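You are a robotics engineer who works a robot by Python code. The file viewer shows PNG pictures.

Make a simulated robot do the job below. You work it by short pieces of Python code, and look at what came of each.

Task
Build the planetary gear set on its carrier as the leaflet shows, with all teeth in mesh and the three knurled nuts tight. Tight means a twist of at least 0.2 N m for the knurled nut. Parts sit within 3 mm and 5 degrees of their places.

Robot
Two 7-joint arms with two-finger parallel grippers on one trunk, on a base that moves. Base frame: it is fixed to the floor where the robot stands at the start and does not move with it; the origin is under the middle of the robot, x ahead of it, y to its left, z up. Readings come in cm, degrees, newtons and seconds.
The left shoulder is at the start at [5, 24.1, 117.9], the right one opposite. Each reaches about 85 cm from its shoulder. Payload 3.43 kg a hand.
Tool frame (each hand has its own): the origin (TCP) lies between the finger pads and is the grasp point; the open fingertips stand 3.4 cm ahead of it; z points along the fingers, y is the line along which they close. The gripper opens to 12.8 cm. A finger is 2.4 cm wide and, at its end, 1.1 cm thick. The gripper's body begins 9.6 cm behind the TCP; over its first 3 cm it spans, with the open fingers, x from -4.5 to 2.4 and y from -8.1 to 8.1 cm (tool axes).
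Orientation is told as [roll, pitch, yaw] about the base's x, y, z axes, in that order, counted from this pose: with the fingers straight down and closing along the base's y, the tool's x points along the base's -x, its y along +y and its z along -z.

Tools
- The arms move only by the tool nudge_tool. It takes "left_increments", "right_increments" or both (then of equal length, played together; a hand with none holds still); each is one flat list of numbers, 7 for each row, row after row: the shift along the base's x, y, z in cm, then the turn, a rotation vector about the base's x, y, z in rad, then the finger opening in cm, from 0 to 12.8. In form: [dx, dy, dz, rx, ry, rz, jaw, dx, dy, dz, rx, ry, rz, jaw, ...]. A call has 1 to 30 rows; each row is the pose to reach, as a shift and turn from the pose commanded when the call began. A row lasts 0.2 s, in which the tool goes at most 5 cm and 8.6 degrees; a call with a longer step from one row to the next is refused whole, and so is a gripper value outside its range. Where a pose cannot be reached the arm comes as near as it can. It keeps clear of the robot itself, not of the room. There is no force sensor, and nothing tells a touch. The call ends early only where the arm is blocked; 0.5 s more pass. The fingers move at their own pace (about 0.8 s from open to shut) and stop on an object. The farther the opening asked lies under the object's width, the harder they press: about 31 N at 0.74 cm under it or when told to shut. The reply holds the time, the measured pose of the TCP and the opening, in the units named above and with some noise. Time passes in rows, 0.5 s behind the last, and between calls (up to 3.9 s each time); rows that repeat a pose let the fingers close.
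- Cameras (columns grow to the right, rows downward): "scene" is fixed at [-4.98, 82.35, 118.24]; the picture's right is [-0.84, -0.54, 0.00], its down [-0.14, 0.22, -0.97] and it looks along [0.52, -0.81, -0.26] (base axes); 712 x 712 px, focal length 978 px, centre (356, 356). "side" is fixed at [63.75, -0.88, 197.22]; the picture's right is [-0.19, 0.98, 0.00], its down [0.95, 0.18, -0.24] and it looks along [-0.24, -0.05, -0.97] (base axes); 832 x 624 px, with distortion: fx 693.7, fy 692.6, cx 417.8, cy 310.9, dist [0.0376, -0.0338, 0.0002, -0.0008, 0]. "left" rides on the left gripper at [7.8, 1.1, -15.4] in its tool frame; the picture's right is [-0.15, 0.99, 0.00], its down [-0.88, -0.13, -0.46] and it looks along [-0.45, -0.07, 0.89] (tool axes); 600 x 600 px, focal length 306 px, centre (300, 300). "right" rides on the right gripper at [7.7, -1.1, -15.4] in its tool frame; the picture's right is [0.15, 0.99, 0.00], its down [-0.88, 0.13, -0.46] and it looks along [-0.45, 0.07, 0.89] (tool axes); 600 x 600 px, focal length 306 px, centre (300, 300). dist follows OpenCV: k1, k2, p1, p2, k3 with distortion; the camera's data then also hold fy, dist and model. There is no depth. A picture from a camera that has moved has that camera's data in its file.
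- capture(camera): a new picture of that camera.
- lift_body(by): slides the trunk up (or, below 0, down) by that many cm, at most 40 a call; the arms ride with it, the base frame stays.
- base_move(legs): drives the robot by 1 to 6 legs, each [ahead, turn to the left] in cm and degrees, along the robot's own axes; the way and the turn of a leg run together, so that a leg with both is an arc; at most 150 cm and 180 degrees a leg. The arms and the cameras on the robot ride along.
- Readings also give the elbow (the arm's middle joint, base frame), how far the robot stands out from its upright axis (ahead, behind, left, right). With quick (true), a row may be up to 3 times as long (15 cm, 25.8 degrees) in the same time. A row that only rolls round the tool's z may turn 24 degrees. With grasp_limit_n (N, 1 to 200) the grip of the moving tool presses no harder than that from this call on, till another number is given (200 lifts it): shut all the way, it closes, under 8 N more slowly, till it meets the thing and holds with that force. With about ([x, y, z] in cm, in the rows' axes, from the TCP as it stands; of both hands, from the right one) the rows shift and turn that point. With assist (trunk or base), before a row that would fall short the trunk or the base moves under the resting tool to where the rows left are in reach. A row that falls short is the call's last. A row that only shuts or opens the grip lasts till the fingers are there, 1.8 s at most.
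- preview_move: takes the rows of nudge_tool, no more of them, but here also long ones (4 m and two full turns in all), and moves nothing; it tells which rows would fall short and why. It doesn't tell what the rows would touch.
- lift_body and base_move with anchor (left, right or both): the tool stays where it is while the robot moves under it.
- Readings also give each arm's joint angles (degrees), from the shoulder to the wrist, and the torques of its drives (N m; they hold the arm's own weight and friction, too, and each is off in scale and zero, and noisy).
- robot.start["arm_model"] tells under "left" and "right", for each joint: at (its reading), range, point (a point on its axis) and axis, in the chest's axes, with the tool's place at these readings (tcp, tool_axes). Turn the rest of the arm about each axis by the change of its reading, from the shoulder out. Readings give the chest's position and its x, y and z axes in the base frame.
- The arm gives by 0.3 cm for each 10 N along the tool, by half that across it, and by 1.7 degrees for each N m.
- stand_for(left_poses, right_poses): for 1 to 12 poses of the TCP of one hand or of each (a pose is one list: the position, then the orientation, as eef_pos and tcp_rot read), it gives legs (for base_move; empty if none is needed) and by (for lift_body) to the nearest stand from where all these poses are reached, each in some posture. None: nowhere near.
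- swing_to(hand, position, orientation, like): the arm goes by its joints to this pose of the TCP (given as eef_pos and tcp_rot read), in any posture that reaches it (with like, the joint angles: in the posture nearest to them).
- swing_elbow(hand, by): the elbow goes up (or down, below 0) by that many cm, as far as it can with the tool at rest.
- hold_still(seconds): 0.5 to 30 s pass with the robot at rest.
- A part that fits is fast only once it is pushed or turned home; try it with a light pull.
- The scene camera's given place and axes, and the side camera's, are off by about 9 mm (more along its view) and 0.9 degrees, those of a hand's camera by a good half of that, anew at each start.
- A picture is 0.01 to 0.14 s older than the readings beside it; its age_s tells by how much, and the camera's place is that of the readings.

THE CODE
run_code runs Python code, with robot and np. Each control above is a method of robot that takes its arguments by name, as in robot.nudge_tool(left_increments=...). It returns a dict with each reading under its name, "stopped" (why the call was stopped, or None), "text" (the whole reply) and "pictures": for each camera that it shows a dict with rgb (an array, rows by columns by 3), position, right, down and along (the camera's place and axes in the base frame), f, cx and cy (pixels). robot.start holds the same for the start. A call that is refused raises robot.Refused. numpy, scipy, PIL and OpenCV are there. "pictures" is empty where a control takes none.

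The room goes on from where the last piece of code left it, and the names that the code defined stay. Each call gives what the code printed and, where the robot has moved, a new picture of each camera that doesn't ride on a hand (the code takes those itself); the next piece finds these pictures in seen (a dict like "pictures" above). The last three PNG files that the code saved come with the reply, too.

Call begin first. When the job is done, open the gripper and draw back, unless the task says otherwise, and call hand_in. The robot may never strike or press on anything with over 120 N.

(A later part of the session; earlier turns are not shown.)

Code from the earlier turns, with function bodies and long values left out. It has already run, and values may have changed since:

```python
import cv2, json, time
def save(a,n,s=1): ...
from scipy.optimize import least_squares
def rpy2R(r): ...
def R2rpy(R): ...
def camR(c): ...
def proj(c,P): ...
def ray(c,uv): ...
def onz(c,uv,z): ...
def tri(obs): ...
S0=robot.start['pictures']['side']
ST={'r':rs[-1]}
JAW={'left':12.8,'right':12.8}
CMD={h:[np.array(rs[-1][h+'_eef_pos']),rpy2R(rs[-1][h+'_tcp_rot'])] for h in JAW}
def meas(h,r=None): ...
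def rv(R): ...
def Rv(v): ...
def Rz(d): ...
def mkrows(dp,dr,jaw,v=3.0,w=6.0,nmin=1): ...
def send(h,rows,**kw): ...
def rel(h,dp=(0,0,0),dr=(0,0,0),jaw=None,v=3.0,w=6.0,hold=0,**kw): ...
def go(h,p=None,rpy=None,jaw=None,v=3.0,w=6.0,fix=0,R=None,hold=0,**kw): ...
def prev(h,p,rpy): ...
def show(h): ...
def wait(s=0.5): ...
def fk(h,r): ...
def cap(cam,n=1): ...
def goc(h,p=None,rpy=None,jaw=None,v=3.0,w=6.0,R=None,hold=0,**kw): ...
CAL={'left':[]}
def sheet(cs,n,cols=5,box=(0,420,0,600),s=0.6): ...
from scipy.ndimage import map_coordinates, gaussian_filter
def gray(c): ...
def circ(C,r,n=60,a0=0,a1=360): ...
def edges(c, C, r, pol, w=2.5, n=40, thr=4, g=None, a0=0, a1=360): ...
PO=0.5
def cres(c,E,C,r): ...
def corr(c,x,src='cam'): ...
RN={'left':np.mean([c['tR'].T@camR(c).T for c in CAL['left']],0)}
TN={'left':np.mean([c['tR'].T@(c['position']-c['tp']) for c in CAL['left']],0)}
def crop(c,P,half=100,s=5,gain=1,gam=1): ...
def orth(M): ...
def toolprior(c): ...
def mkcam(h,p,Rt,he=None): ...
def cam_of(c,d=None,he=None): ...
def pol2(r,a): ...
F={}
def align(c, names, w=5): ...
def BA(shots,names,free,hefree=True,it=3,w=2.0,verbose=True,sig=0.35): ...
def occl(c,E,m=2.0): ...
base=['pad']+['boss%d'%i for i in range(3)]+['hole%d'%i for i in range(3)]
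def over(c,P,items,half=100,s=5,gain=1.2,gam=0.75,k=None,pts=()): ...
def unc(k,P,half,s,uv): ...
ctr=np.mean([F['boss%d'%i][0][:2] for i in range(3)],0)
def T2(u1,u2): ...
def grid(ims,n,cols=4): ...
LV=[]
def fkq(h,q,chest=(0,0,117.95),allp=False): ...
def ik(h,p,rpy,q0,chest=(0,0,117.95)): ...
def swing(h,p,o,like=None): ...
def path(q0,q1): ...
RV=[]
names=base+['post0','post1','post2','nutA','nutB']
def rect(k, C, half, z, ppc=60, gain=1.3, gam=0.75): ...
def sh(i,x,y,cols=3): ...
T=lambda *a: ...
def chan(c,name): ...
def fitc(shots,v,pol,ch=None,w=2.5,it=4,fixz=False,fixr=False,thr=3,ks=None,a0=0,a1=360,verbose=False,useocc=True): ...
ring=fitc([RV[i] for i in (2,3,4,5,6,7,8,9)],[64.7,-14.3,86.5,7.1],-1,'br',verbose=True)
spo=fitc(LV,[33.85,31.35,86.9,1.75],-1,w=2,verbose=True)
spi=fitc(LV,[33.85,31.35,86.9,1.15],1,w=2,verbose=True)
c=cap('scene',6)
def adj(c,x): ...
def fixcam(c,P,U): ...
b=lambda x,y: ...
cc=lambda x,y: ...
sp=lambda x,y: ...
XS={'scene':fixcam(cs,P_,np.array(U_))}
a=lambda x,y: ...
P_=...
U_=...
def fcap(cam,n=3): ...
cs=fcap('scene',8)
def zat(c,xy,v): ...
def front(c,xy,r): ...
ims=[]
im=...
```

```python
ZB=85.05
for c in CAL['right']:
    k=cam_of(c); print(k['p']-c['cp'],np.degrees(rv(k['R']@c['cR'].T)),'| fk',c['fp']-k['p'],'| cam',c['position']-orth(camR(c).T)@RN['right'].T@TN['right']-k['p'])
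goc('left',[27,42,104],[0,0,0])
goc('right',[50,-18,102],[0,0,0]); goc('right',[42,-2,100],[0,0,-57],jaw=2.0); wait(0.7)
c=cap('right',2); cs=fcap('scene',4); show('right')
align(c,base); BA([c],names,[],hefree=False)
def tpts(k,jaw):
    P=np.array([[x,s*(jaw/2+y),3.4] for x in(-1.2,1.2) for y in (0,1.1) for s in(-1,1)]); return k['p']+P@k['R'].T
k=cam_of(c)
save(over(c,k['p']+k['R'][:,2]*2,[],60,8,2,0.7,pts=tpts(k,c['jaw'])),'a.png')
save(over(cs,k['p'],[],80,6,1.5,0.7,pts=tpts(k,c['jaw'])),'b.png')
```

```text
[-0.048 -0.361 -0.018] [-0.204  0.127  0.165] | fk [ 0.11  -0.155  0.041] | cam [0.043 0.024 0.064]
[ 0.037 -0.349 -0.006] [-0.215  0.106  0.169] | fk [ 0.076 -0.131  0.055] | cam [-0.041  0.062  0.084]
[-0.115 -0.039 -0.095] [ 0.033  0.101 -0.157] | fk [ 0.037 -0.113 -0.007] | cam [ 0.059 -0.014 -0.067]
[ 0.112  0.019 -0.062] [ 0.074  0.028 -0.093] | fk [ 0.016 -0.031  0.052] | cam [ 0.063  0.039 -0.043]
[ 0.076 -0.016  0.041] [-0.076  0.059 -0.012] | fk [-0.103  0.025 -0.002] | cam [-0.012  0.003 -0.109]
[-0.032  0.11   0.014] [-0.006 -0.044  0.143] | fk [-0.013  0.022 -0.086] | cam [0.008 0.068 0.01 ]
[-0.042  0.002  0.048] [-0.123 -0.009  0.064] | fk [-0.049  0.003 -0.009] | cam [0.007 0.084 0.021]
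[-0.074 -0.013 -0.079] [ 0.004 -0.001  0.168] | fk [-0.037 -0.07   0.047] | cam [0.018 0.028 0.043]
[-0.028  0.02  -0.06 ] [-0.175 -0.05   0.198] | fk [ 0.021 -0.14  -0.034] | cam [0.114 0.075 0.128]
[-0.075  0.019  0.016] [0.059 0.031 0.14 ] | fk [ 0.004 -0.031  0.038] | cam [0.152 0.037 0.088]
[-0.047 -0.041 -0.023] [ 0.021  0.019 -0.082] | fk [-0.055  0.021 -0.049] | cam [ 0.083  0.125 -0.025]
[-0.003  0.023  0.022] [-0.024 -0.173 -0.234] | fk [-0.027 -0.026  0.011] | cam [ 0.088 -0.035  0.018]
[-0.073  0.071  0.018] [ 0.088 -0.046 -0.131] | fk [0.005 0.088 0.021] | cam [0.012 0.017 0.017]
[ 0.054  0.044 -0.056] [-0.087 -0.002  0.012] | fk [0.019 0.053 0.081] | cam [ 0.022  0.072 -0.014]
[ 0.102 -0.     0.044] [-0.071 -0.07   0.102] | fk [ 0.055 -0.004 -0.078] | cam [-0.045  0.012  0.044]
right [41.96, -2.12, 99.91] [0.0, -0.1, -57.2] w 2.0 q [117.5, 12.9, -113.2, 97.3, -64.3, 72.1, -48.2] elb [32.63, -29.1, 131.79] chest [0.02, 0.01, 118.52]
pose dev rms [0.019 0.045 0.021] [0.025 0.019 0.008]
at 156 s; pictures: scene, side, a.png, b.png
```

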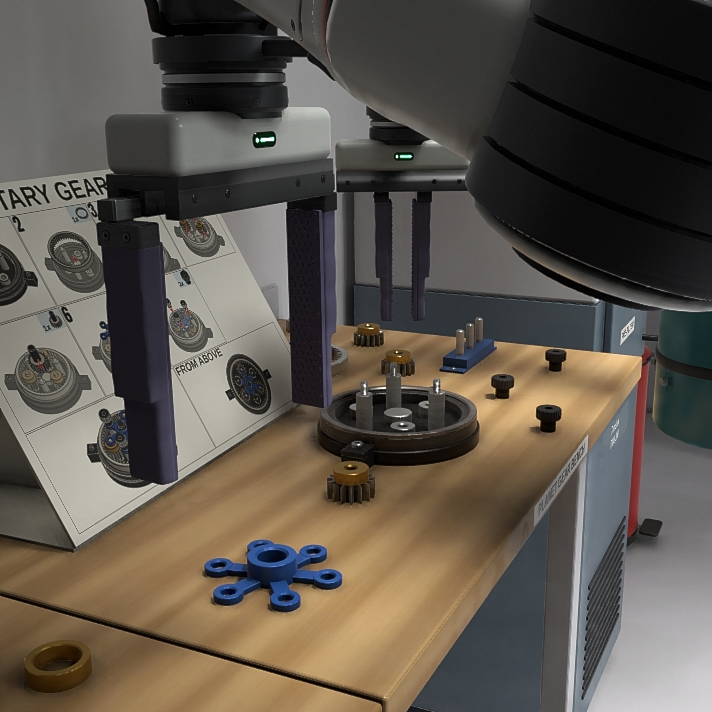

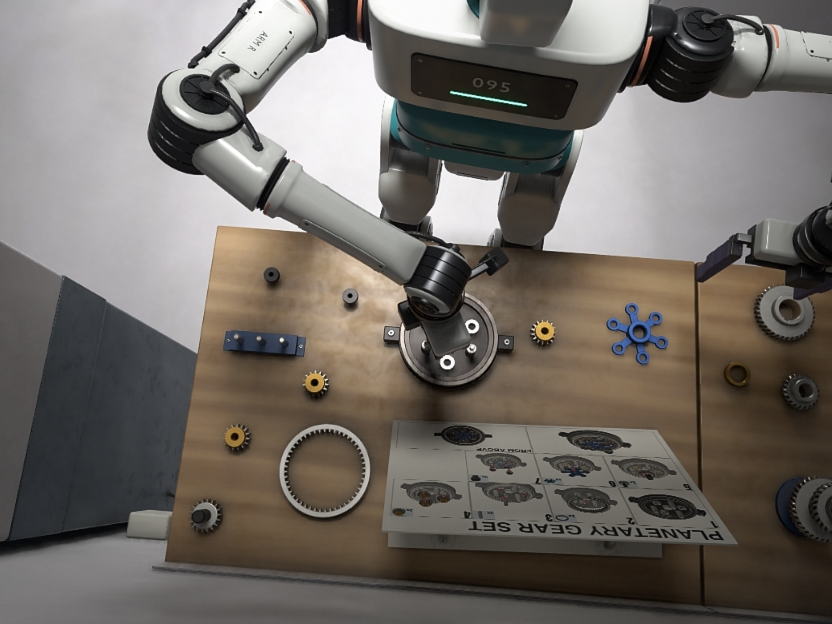

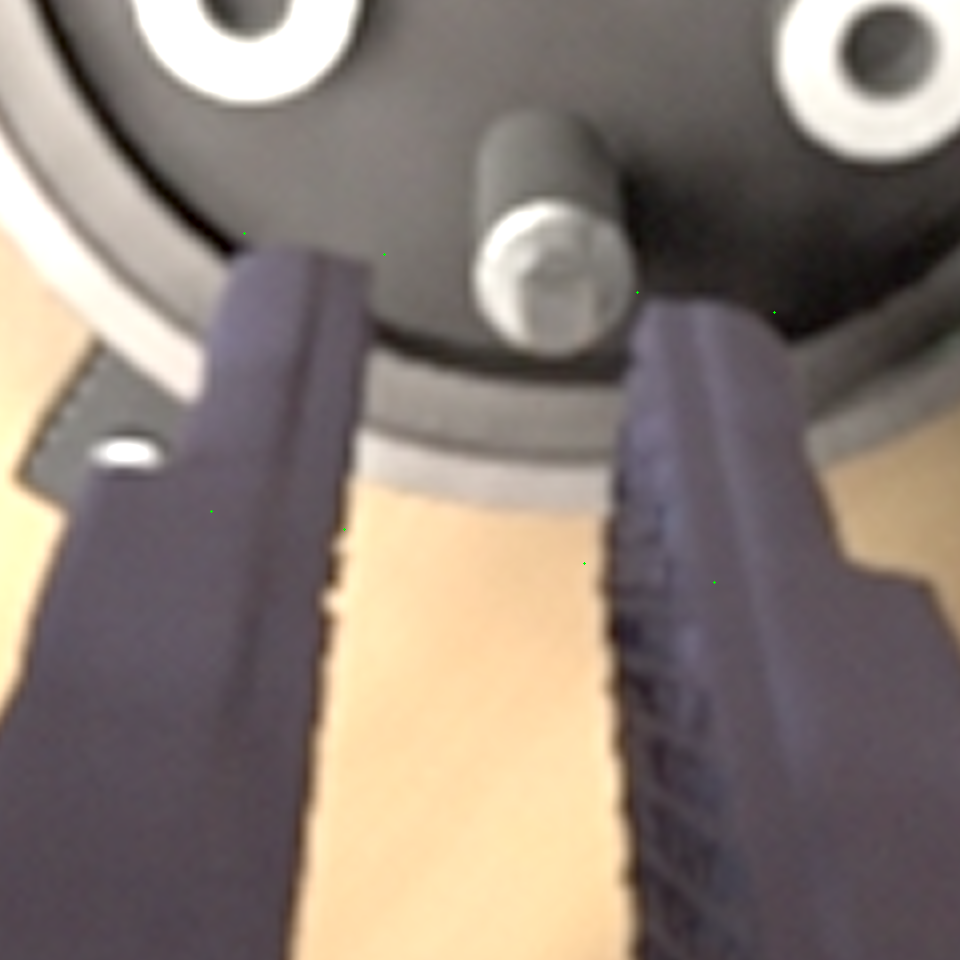

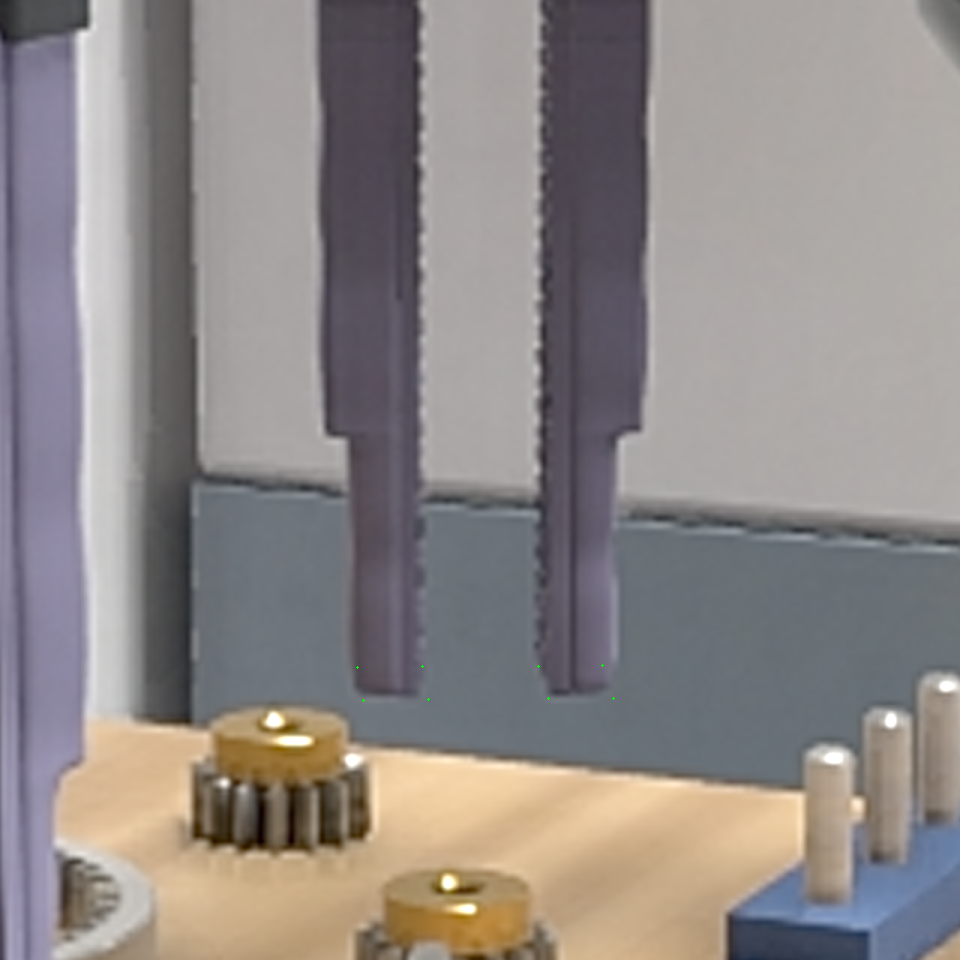

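```python
print(prev('right',[64.8,-14.2,95],[0,0,-40])); print(prev('right',[64.8,-14.2,88.8],[0,0,-40]))
goc('right',[52,-18,99],[0,0,-40],jaw=7.0)
r=goc('right',[64.8,-15,95],[0,0,-40],v=2); wait(0.7); show('right')
c=cap('right',2); k=cam_of(c)
v=fitc([c],ring,-1,'br',fixz=True,fixr=True,verbose=True)
save(over(c,v[:3],[v],130,4),'a.png')
```

```text
every row is in reach
every row is in reach
right [64.81, -14.92, 95.06] [0.0, 0.0, -40.0] w 7.03 q [94.5, 1.2, -113.7, 21.9, -66.3, 85.7, -121.2] elb [35.97, -23.16, 119.91] chest [0.07, -0.03, 118.4]
[ 64.819 -14.269  86.439   7.141] n 89 med 0.11
at 161 s; pictures: scene, side, a.png
```

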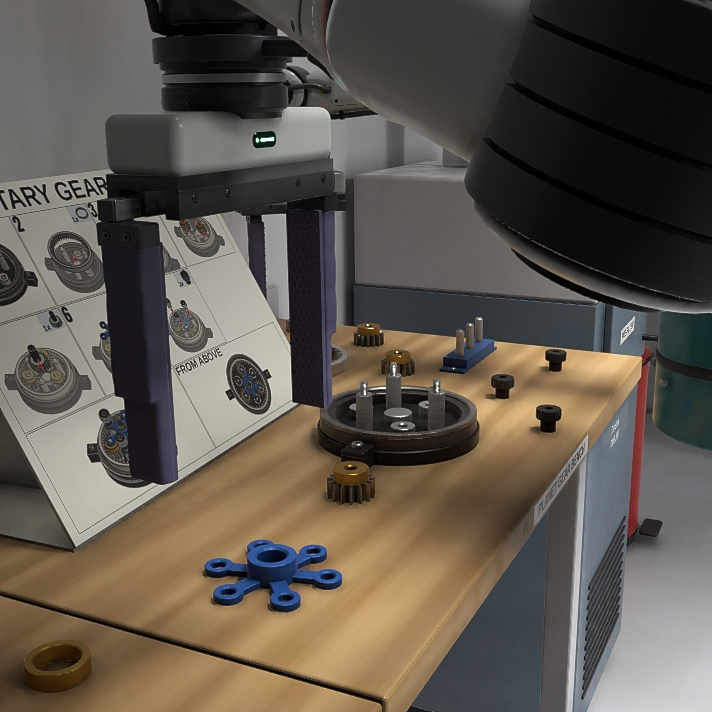

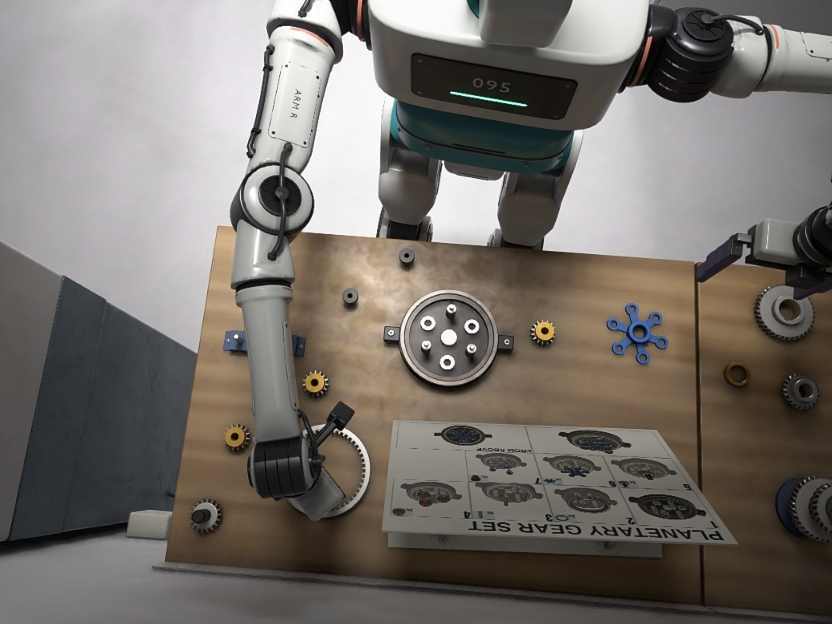

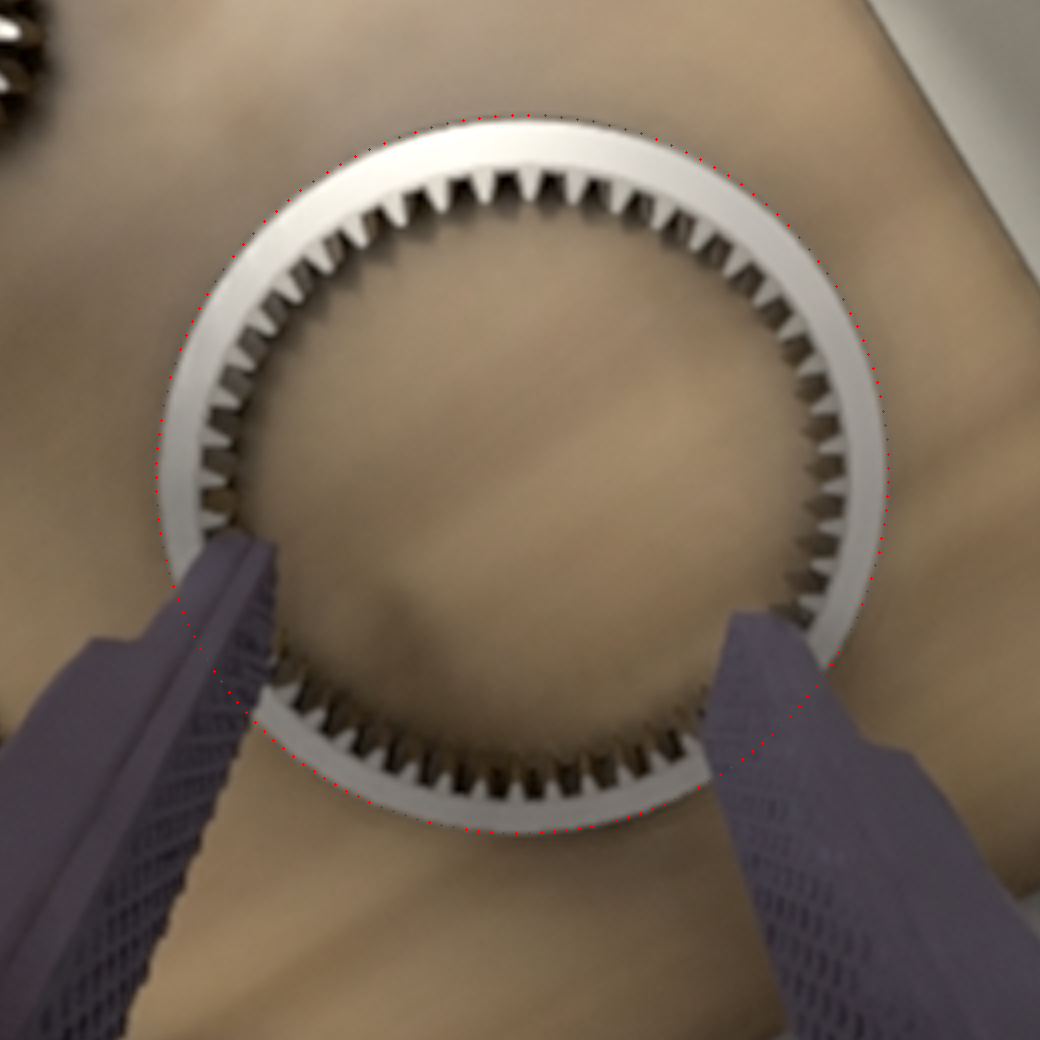

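```python
def grip(h,jaw,n=1,**kw):
    return send(h,[[0,0,0,0,0,0,jaw]]*n,**kw)
goc('right',[64.82,-14.26,90.5],v=1.5); goc('right',[64.82,-14.26,88.85],v=0.6); wait(0.5)
c=cap('right',2); k=cam_of(c); v=fitc([c],ring,-1,'br',fixz=True,fixr=True,verbose=True); print(k['p'],v[:3]-k['p'])
rel('right',[v[0]-k['p'][0],v[1]-k['p'][1],0])
for j in (8.6,9.1,9.6,10.2):
    grip('right',j); print(j,ST['r']['right_gripper_width'])
tq0=ST['r']['right_joint torques']
rel('right',[0,0,1.5],v=0.5); wait(0.7); show('right'); print(tq0,ST['r']['right_joint torques'])
c=cap('right',2); k=cam_of(c); v=fitc([c],ring+[0,0,1.5,0],-1,'br',fixr=True,verbose=True,w=4); print(k['p'],v[:3]-k['p'])
save(over(c,v[:3],[v],150,3.5),'a.png')
```

```text
Traceback (most recent call last):
  File "code26", line 5, in <module>
    c=cap('right',2); k=cam_of(c); v=fitc([c],ring,-1,'br',fixz=True,fixr=True,verbose=True); print(k['p'],v[:3]-k['p'])
                                     ~~~~^^^^^^^^^^^^^^^^^^^^^^^^^^^^^^^^^^^^^^^^^^^^^^^^^^^
  File "code22", line 16, in fitc
    s=least_squares(f,v[fr],loss='cauchy',f_scale=0.3,x_scale=0.01); v[fr]=s.x
  File "code22", line 15, in f
    u=v.copy();u[fr]=x; return np.concatenate([cres(k,E,u[:3],u[3]) for k,E in zip(ks,Es) if len(E)])
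                               ~~~~~~~~~~~~~~^^^^^^^^^^^^^^^^^^^^^^^^^^^^^^^^^^^^^^^^^^^^^^^^^^^^^^^^
ValueError: need at least one array to concatenate
at 164 s; pictures: scene, side
```

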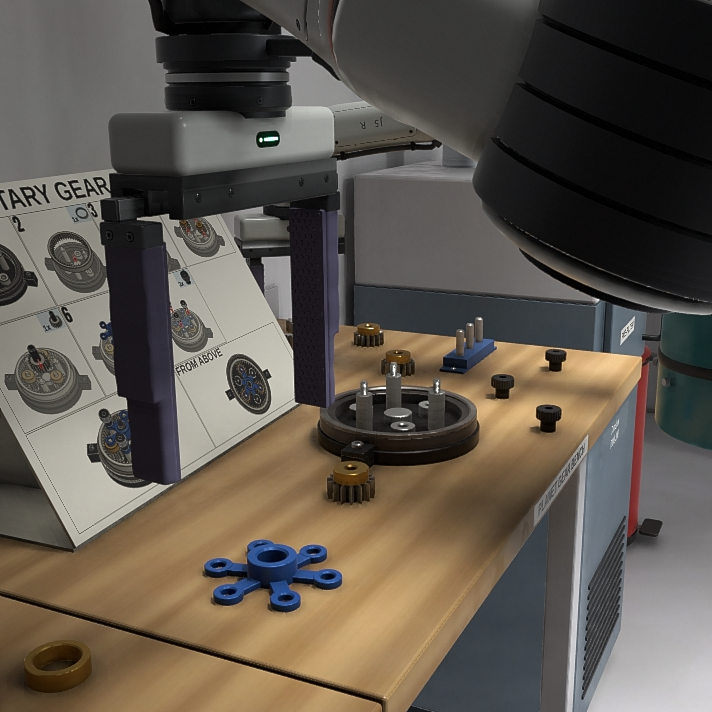

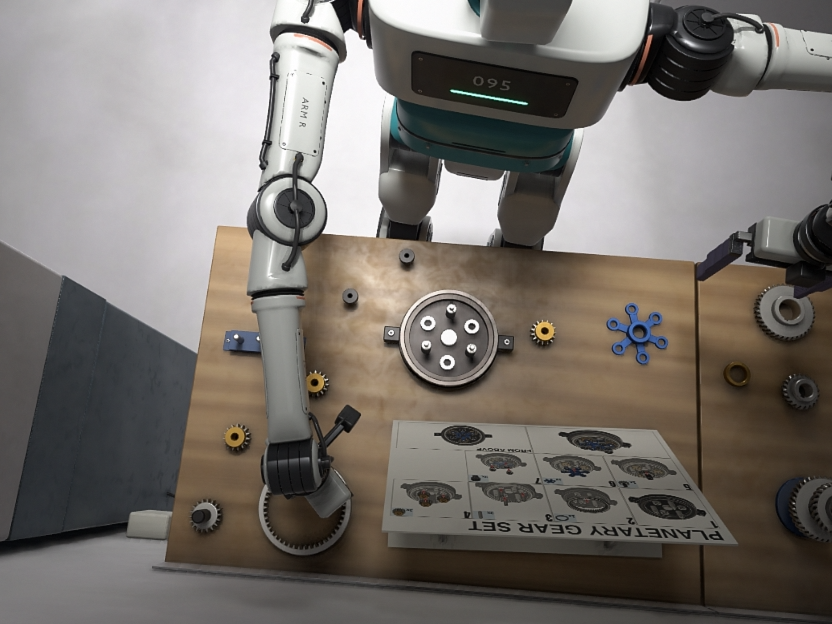

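```python
show('right'); print(ST['r']['text']); print(CMD['right'][0],R2rpy(CMD['right'][1]))
save(c['rgb'][:450],'a.png',2)
sd=fcap('side',2); save(crop(sd,[68,-15,86],110,4)[0],'b.png')
```

```text
right [64.97, -14.34, 89.95] [1.0, 0.3, -39.8] w 6.9 q [88.6, -1.0, -113.4, 17.5, -67.2, 81.1, -123.1] elb [35.74, -21.86, 116.89] chest [-0.27, -0.06, 118.48]
t: 163.8
left_eef_pos: [27.0, 42.06, 103.76]
left_tcp_rot: [-0.2, 0.2, 0.1]
left_gripper_width: 12.8
left_joint angles: [101.5, 99.6, -80.9, 128.7, 101.9, -107.2, 30.7]
left_joint torques: [6.2, -2.74, 4.71, -0.6, -0.14, -0.01, 0.01]
left_elbow: [1.81, 54.81, 118.3]
right_eef_pos: [64.97, -14.34, 89.95]
right_tcp_rot: [1.0, 0.3, -39.8]
right_gripper_width: 6.9
right_joint angles: [88.6, -1.0, -113.4, 17.5, -67.2, 81.1, -123.1]
right_joint torques: [8.22, -1.14, 0.43, -0.12, -0.36, -0.82, 0.08]
right_elbow: [35.74, -21.86, 116.89]
trunk travel left (down, up): [-35.6, 4.5]
robot x, y, heading: [0.08, 0.02, -0.0]
stands out: [70.9, 28.0, 61.1, 29.8]
chest position: [-0.27, -0.06, 118.48]
chest axes: [[1.0, 0.0, 0.0027], [0.0, 1.0, -0.0001], [-0.0027, 0.0001, 1.0]]
[ 64.82 -14.26  88.85] [  0.   0. -40.]
at 164 s; pictures: a.png, b.png
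```

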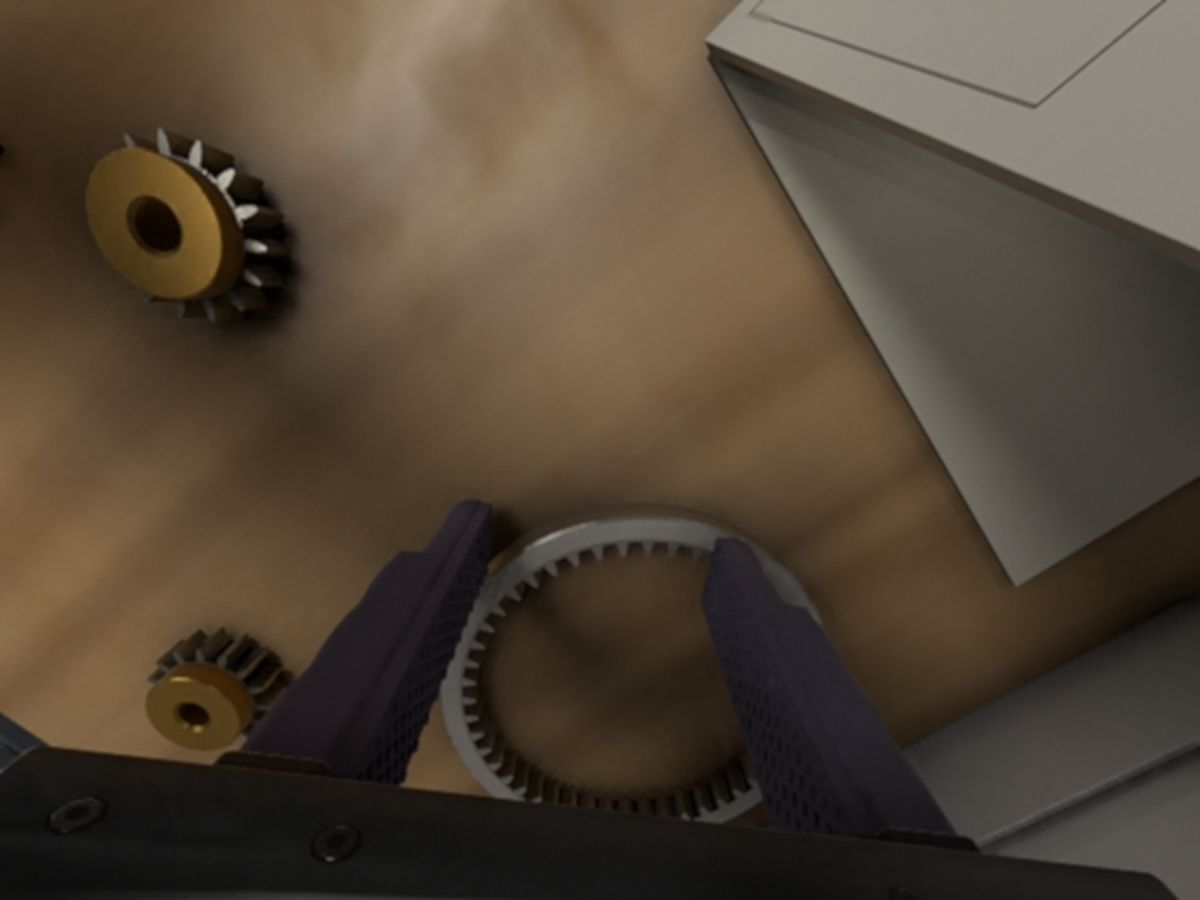

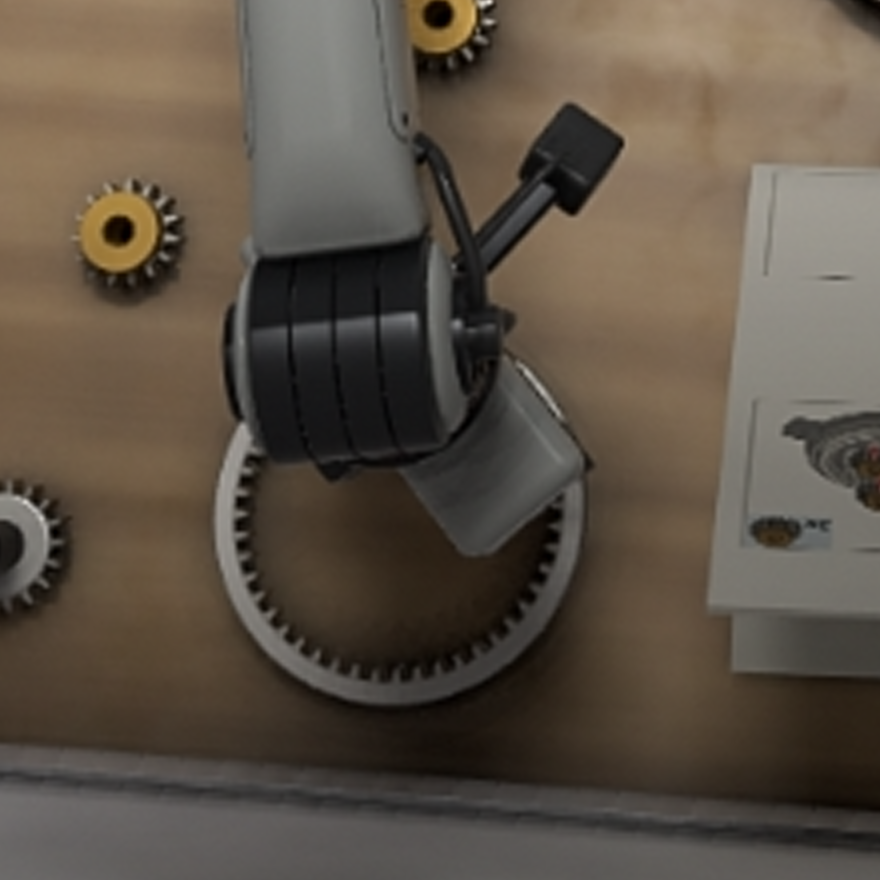

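```python
rel('right',[-0.5,0,7],v=1.0); wait(1.0); show('right')
c=cap('right',2); k=cam_of(c); sd=fcap('side',2)
g0=onz(sd,[305,508],86.45); print(g0)
v=fitc([sd],np.r_[g0,7.12],-1,'br',fixz=True,fixr=True,w=4,verbose=True)
v=fitc([c],v,-1,'br',fixz=True,fixr=True,verbose=True,w=4); ring=v
save(over(c,v[:3],[v,'p1h','p2h'],200,2.5),'a.png')
```

```text
right [64.4, -14.28, 95.86] [0.0, 0.1, -40.0] w 7.01 q [96.2, 3.3, -112.6, 27.6, -67.3, 85.5, -117.8] elb [35.92, -24.24, 120.73] chest [-0.05, -0.0, 118.51]
[ 70.896 -15.984  86.45 ]
[ 70.675 -16.001  86.45    7.12 ] n 59 med 0.18
[ 70.715 -16.087  86.45    7.12 ] n 81 med 0.41
at 167 s; pictures: scene, side, a.png
```

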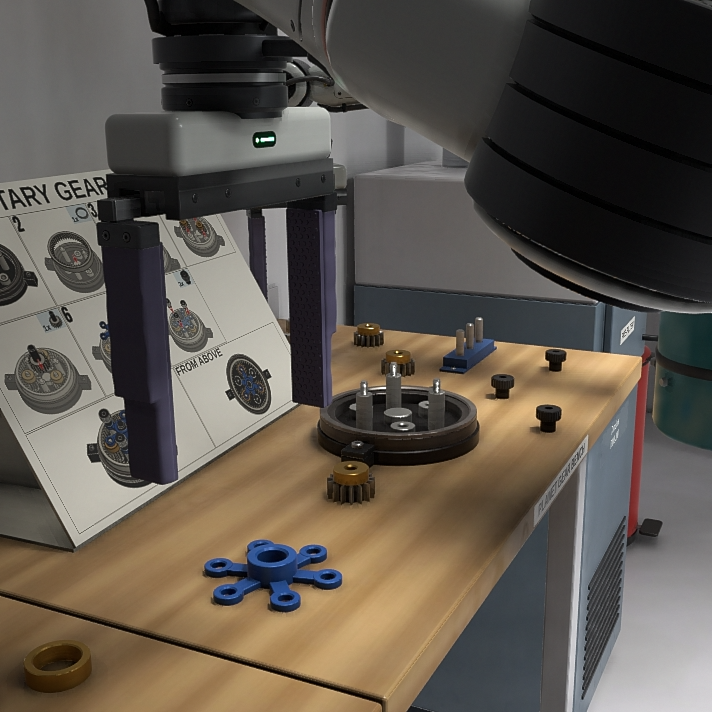

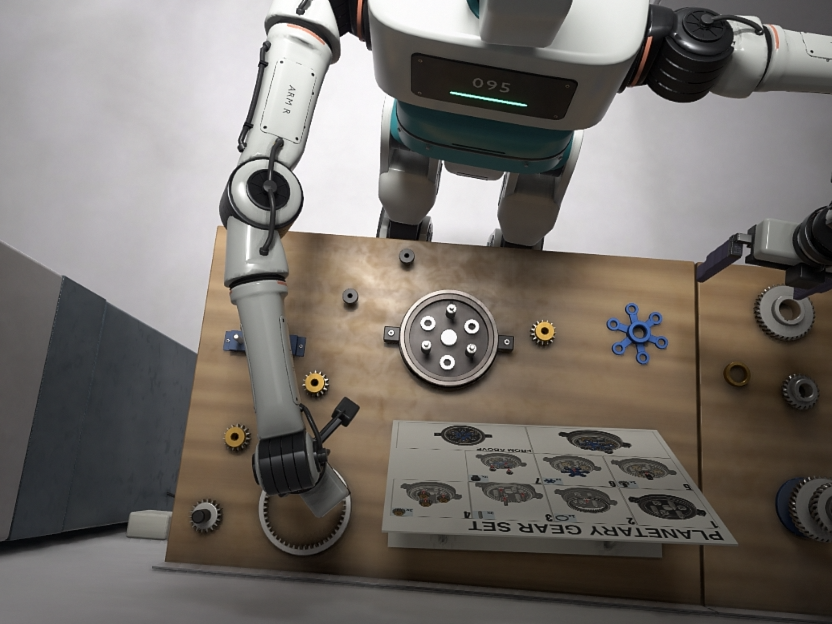

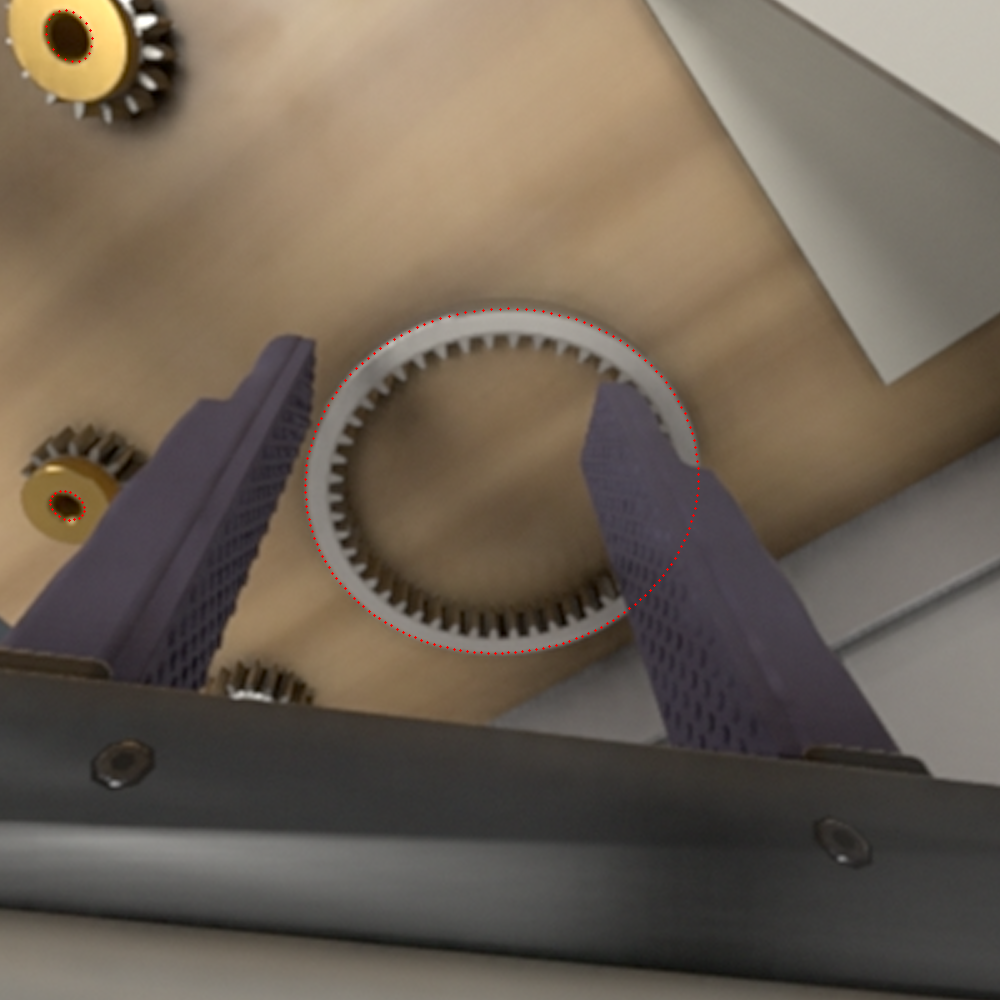

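```python
def tip2tcp(t,o): return np.array(t,float)-rpy2R(o)[:,2]*3.4
o=[0,-12,-8]
print(prev('right',tip2tcp([68.6,-16,85.7],o),o))
goc('right',tip2tcp([68.6,-16.2,92],o),o,jaw=4.0,v=2)
goc('right',tip2tcp([68.6,-16.2,87.5],o),v=1); wait(0.5)
c=cap('right',2); k=cam_of(c); v=fitc([c],ring,-1,'br',fixz=True,fixr=True,verbose=True,w=3)
save(over(c,v[:3],[v],200,2.5),'a.png'); show('right')
```

```text
every row is in reach
[ 70.705 -16.012  86.45    7.12 ] n 75 med 0.34
right [67.85, -16.24, 90.86] [0.0, -12.2, -7.9] w 4.02 q [94.7, 9.0, -117.2, 39.5, -73.6, 67.4, -143.1] elb [36.0, -27.42, 119.59] chest [0.08, 0.1, 118.17]
at 170 s; pictures: scene, side, a.png
```

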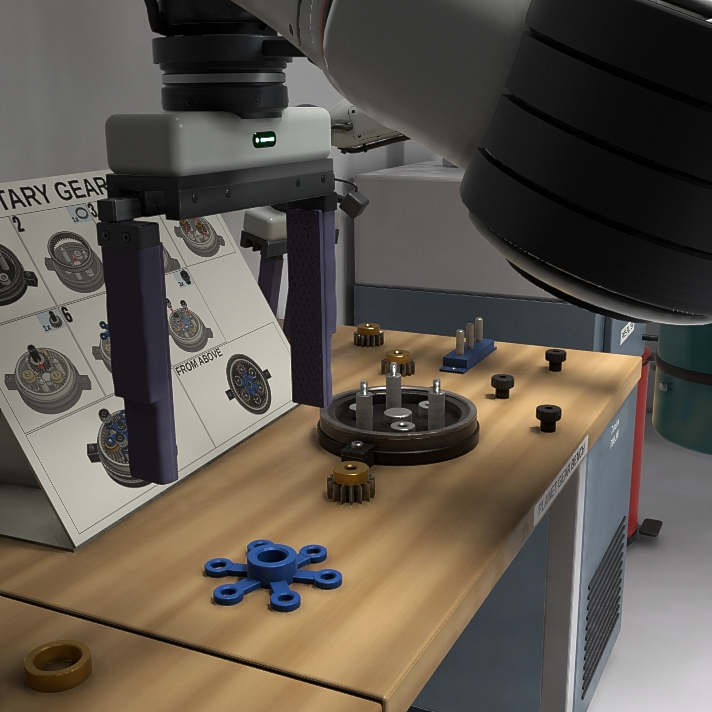

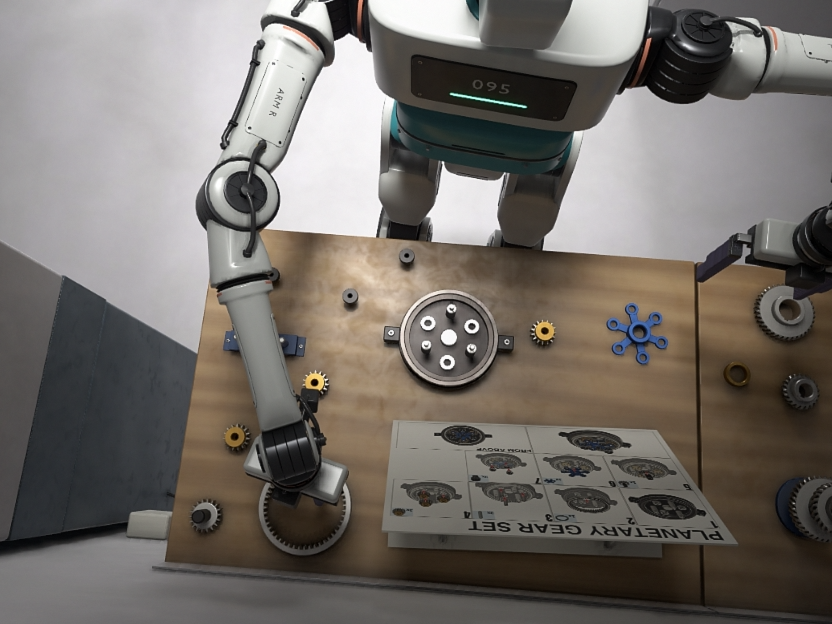

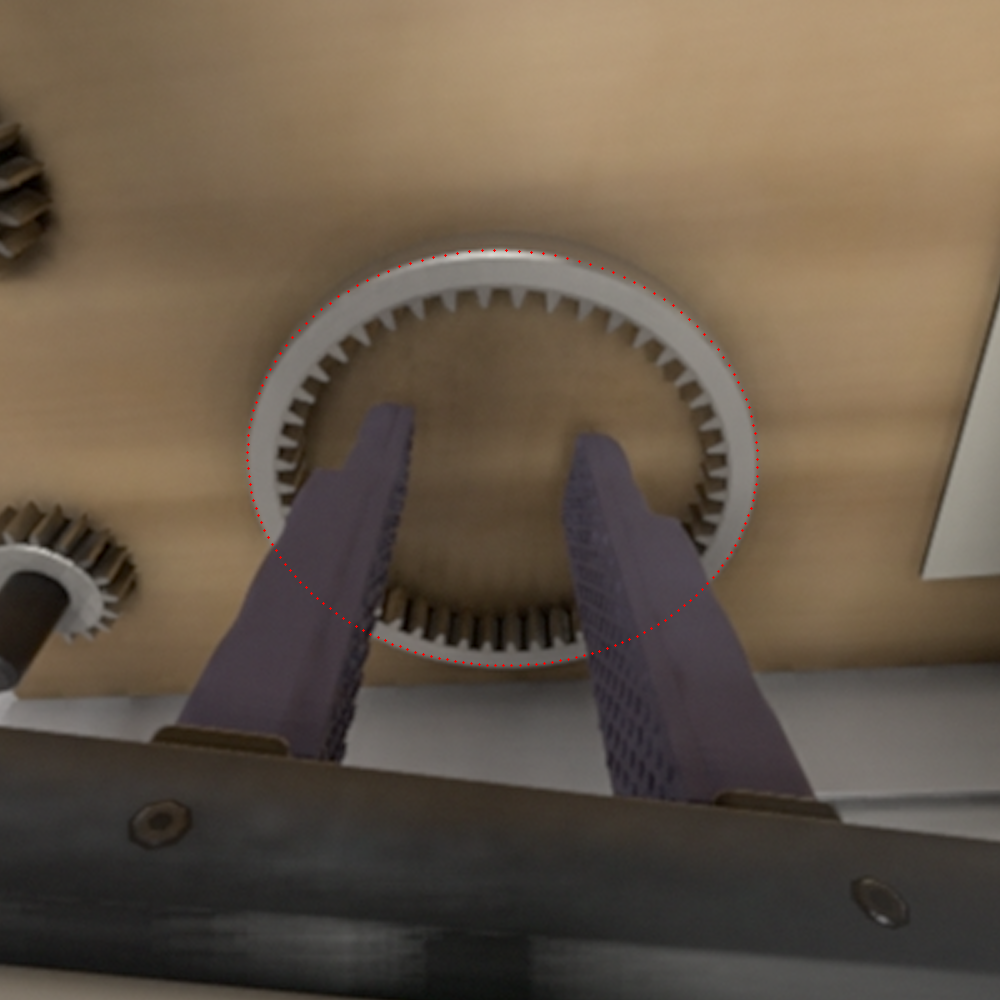

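```python
goc('right',tip2tcp([68.6,-16.0,85.85],o),v=0.5); show('right')
if ST['r']['right_eef_pos'][2]-CMD['right'][0][2]<0.3:
    goc('right',tip2tcp([59.5,-15.3,85.85],o),v=0.5); show('right')
    rel('right',[1.5,0,0],v=0.7); wait(0.5)
c=cap('right',2); k=cam_of(c)
sd=fcap('side',2)
v=fitc([c],[63.0,-15.7,86.45,7.12],-1,'br',fixz=True,fixr=True,verbose=True,w=9,it=6)
save(over(c,v[:3],[v],200,2.5),'a.png'); show('right')
```

```text
right [67.9, -15.78, 89.1] [0.0, -12.2, -7.9] w 4.02 q [92.8, 8.0, -117.3, 38.2, -74.0, 66.1, -143.1] elb [35.86, -26.85, 118.54] chest [0.09, 0.11, 118.17]
right [58.97, -15.33, 89.46] [0.2, -12.7, -8.0] w 4.02 q [103.0, 22.0, -122.2, 77.5, -82.9, 60.2, -118.5] elb [34.03, -33.68, 123.82] chest [0.06, 0.11, 118.17]
[ 63.646 -15.887  86.45    7.12 ] n 85 med 0.38
right [60.31, -15.35, 89.2] [0.0, -12.2, -7.9] w 4.02 q [101.3, 20.2, -121.3, 72.5, -81.5, 61.0, -121.8] elb [34.41, -32.96, 123.01] chest [0.08, 0.1, 118.17]
at 177 s; pictures: scene, side, a.png
```

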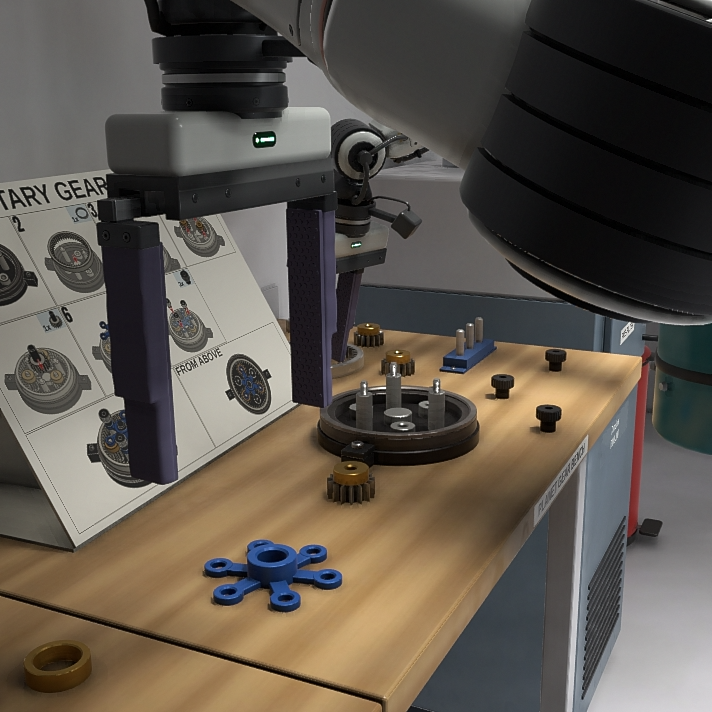

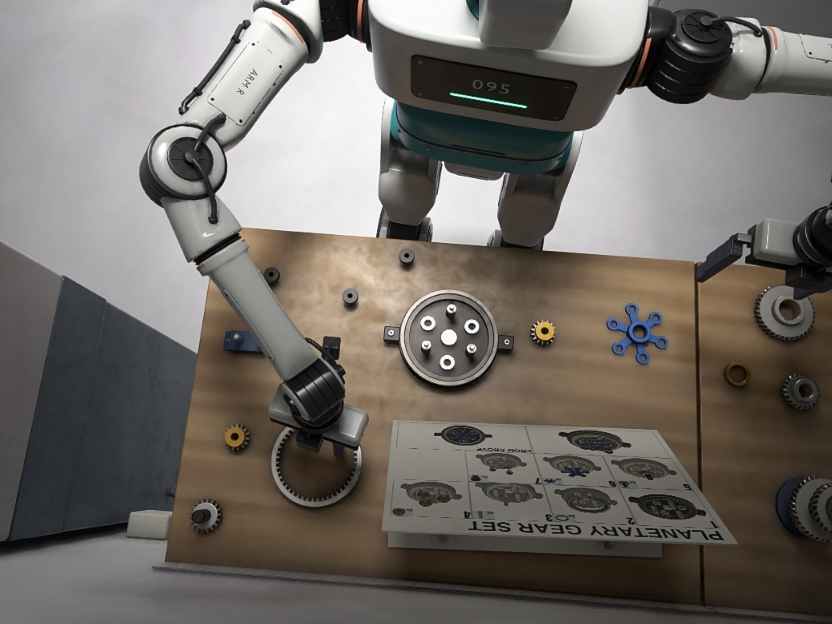

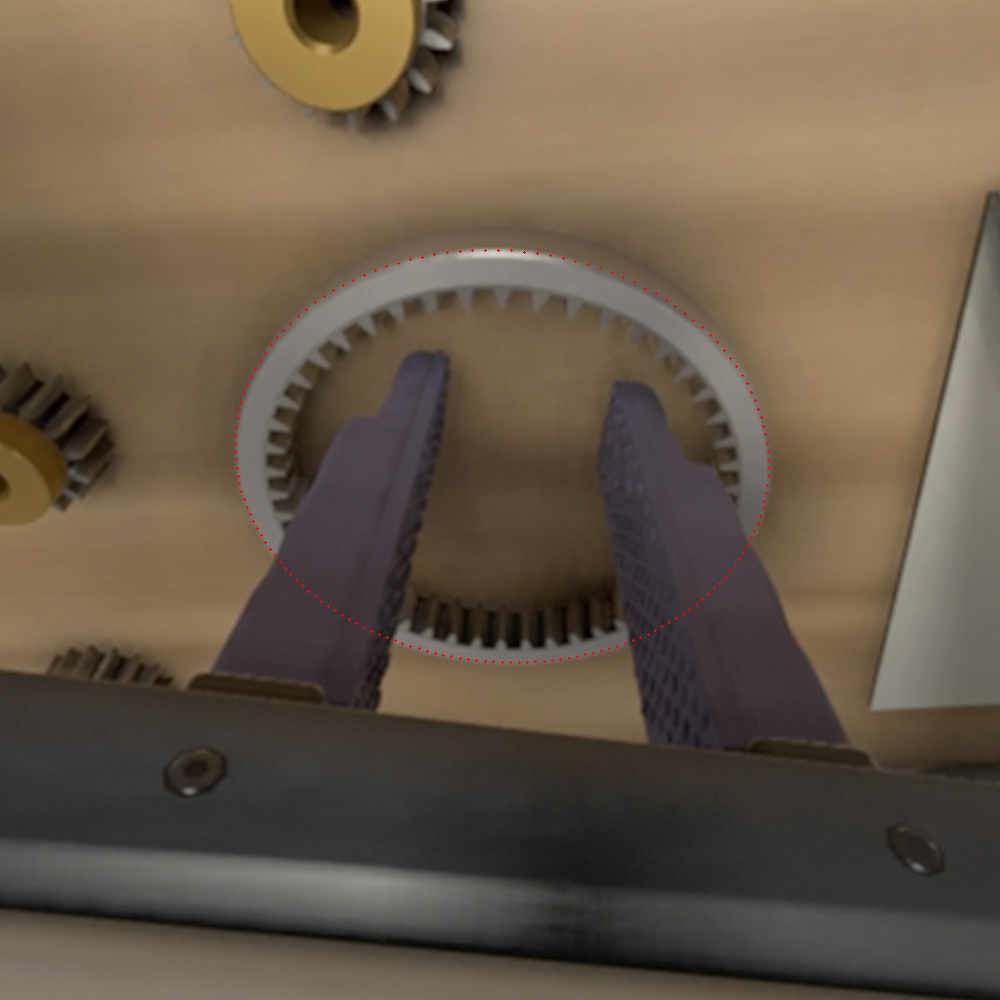

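```python
ring=v.copy()
goc('right',[63.65,-15.9,89.5],[0,0,-30],v=0.7,w=3); goc('right',[63.65,-15.9,88.9],v=0.5); wait(0.5)
c=cap('right',2); k=cam_of(c); v=fitc([c],ring,-1,'br',fixz=True,fixr=True,verbose=True,w=4); print(k['p'],v[:3]-k['p'])
assert np.linalg.norm((v[:3]-k['p'])[:2])<0.4
rel('right',[v[0]-k['p'][0],v[1]-k['p'][1],0])
for j in (8.4,9.0,9.6,10.2):
    grip('right',j); print(j,ST['r']['right_gripper_width'])
tq0=ST['r']['right_joint torques']
rel('right',[0,0,1.5],v=0.5); wait(0.7); show('right'); print(tq0,ST['r']['right_joint torques'])
c=cap('right',2); k=cam_of(c); v=fitc([c],ring+[0,0,1.5,0],-1,'br',fixr=True,verbose=True,w=4); print(k['p'],v[:3]-k['p'])
save(over(c,v[:3],[v],150,3.5),'a.png')
```

```text
[ 63.545 -15.798  86.45    7.12 ] n 80 med 0.32
[ 63.66  -15.834  88.918] [-0.115  0.036 -2.468]
8.4 8.36
9.0 8.95
9.6 9.32
10.2 9.46
right [63.52, -16.01, 90.21] [0.1, 0.0, -29.9] w 9.46 q [93.3, 8.2, -115.1, 36.1, -67.7, 78.5, -125.3] elb [35.98, -26.4, 118.94] chest [0.13, 0.09, 118.17]
[17.98, 0.21, 2.57, -2.4, -0.1, 0.06, -0.12] [20.26, 0.03, 3.63, -2.17, 0.03, 0.06, -0.08]
[ 63.531 -15.908  87.853   7.12 ] n 92 med 0.18
[ 63.547 -15.926  90.189] [-0.016  0.018 -2.335]
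at 190 s; pictures: scene, side, a.png
```

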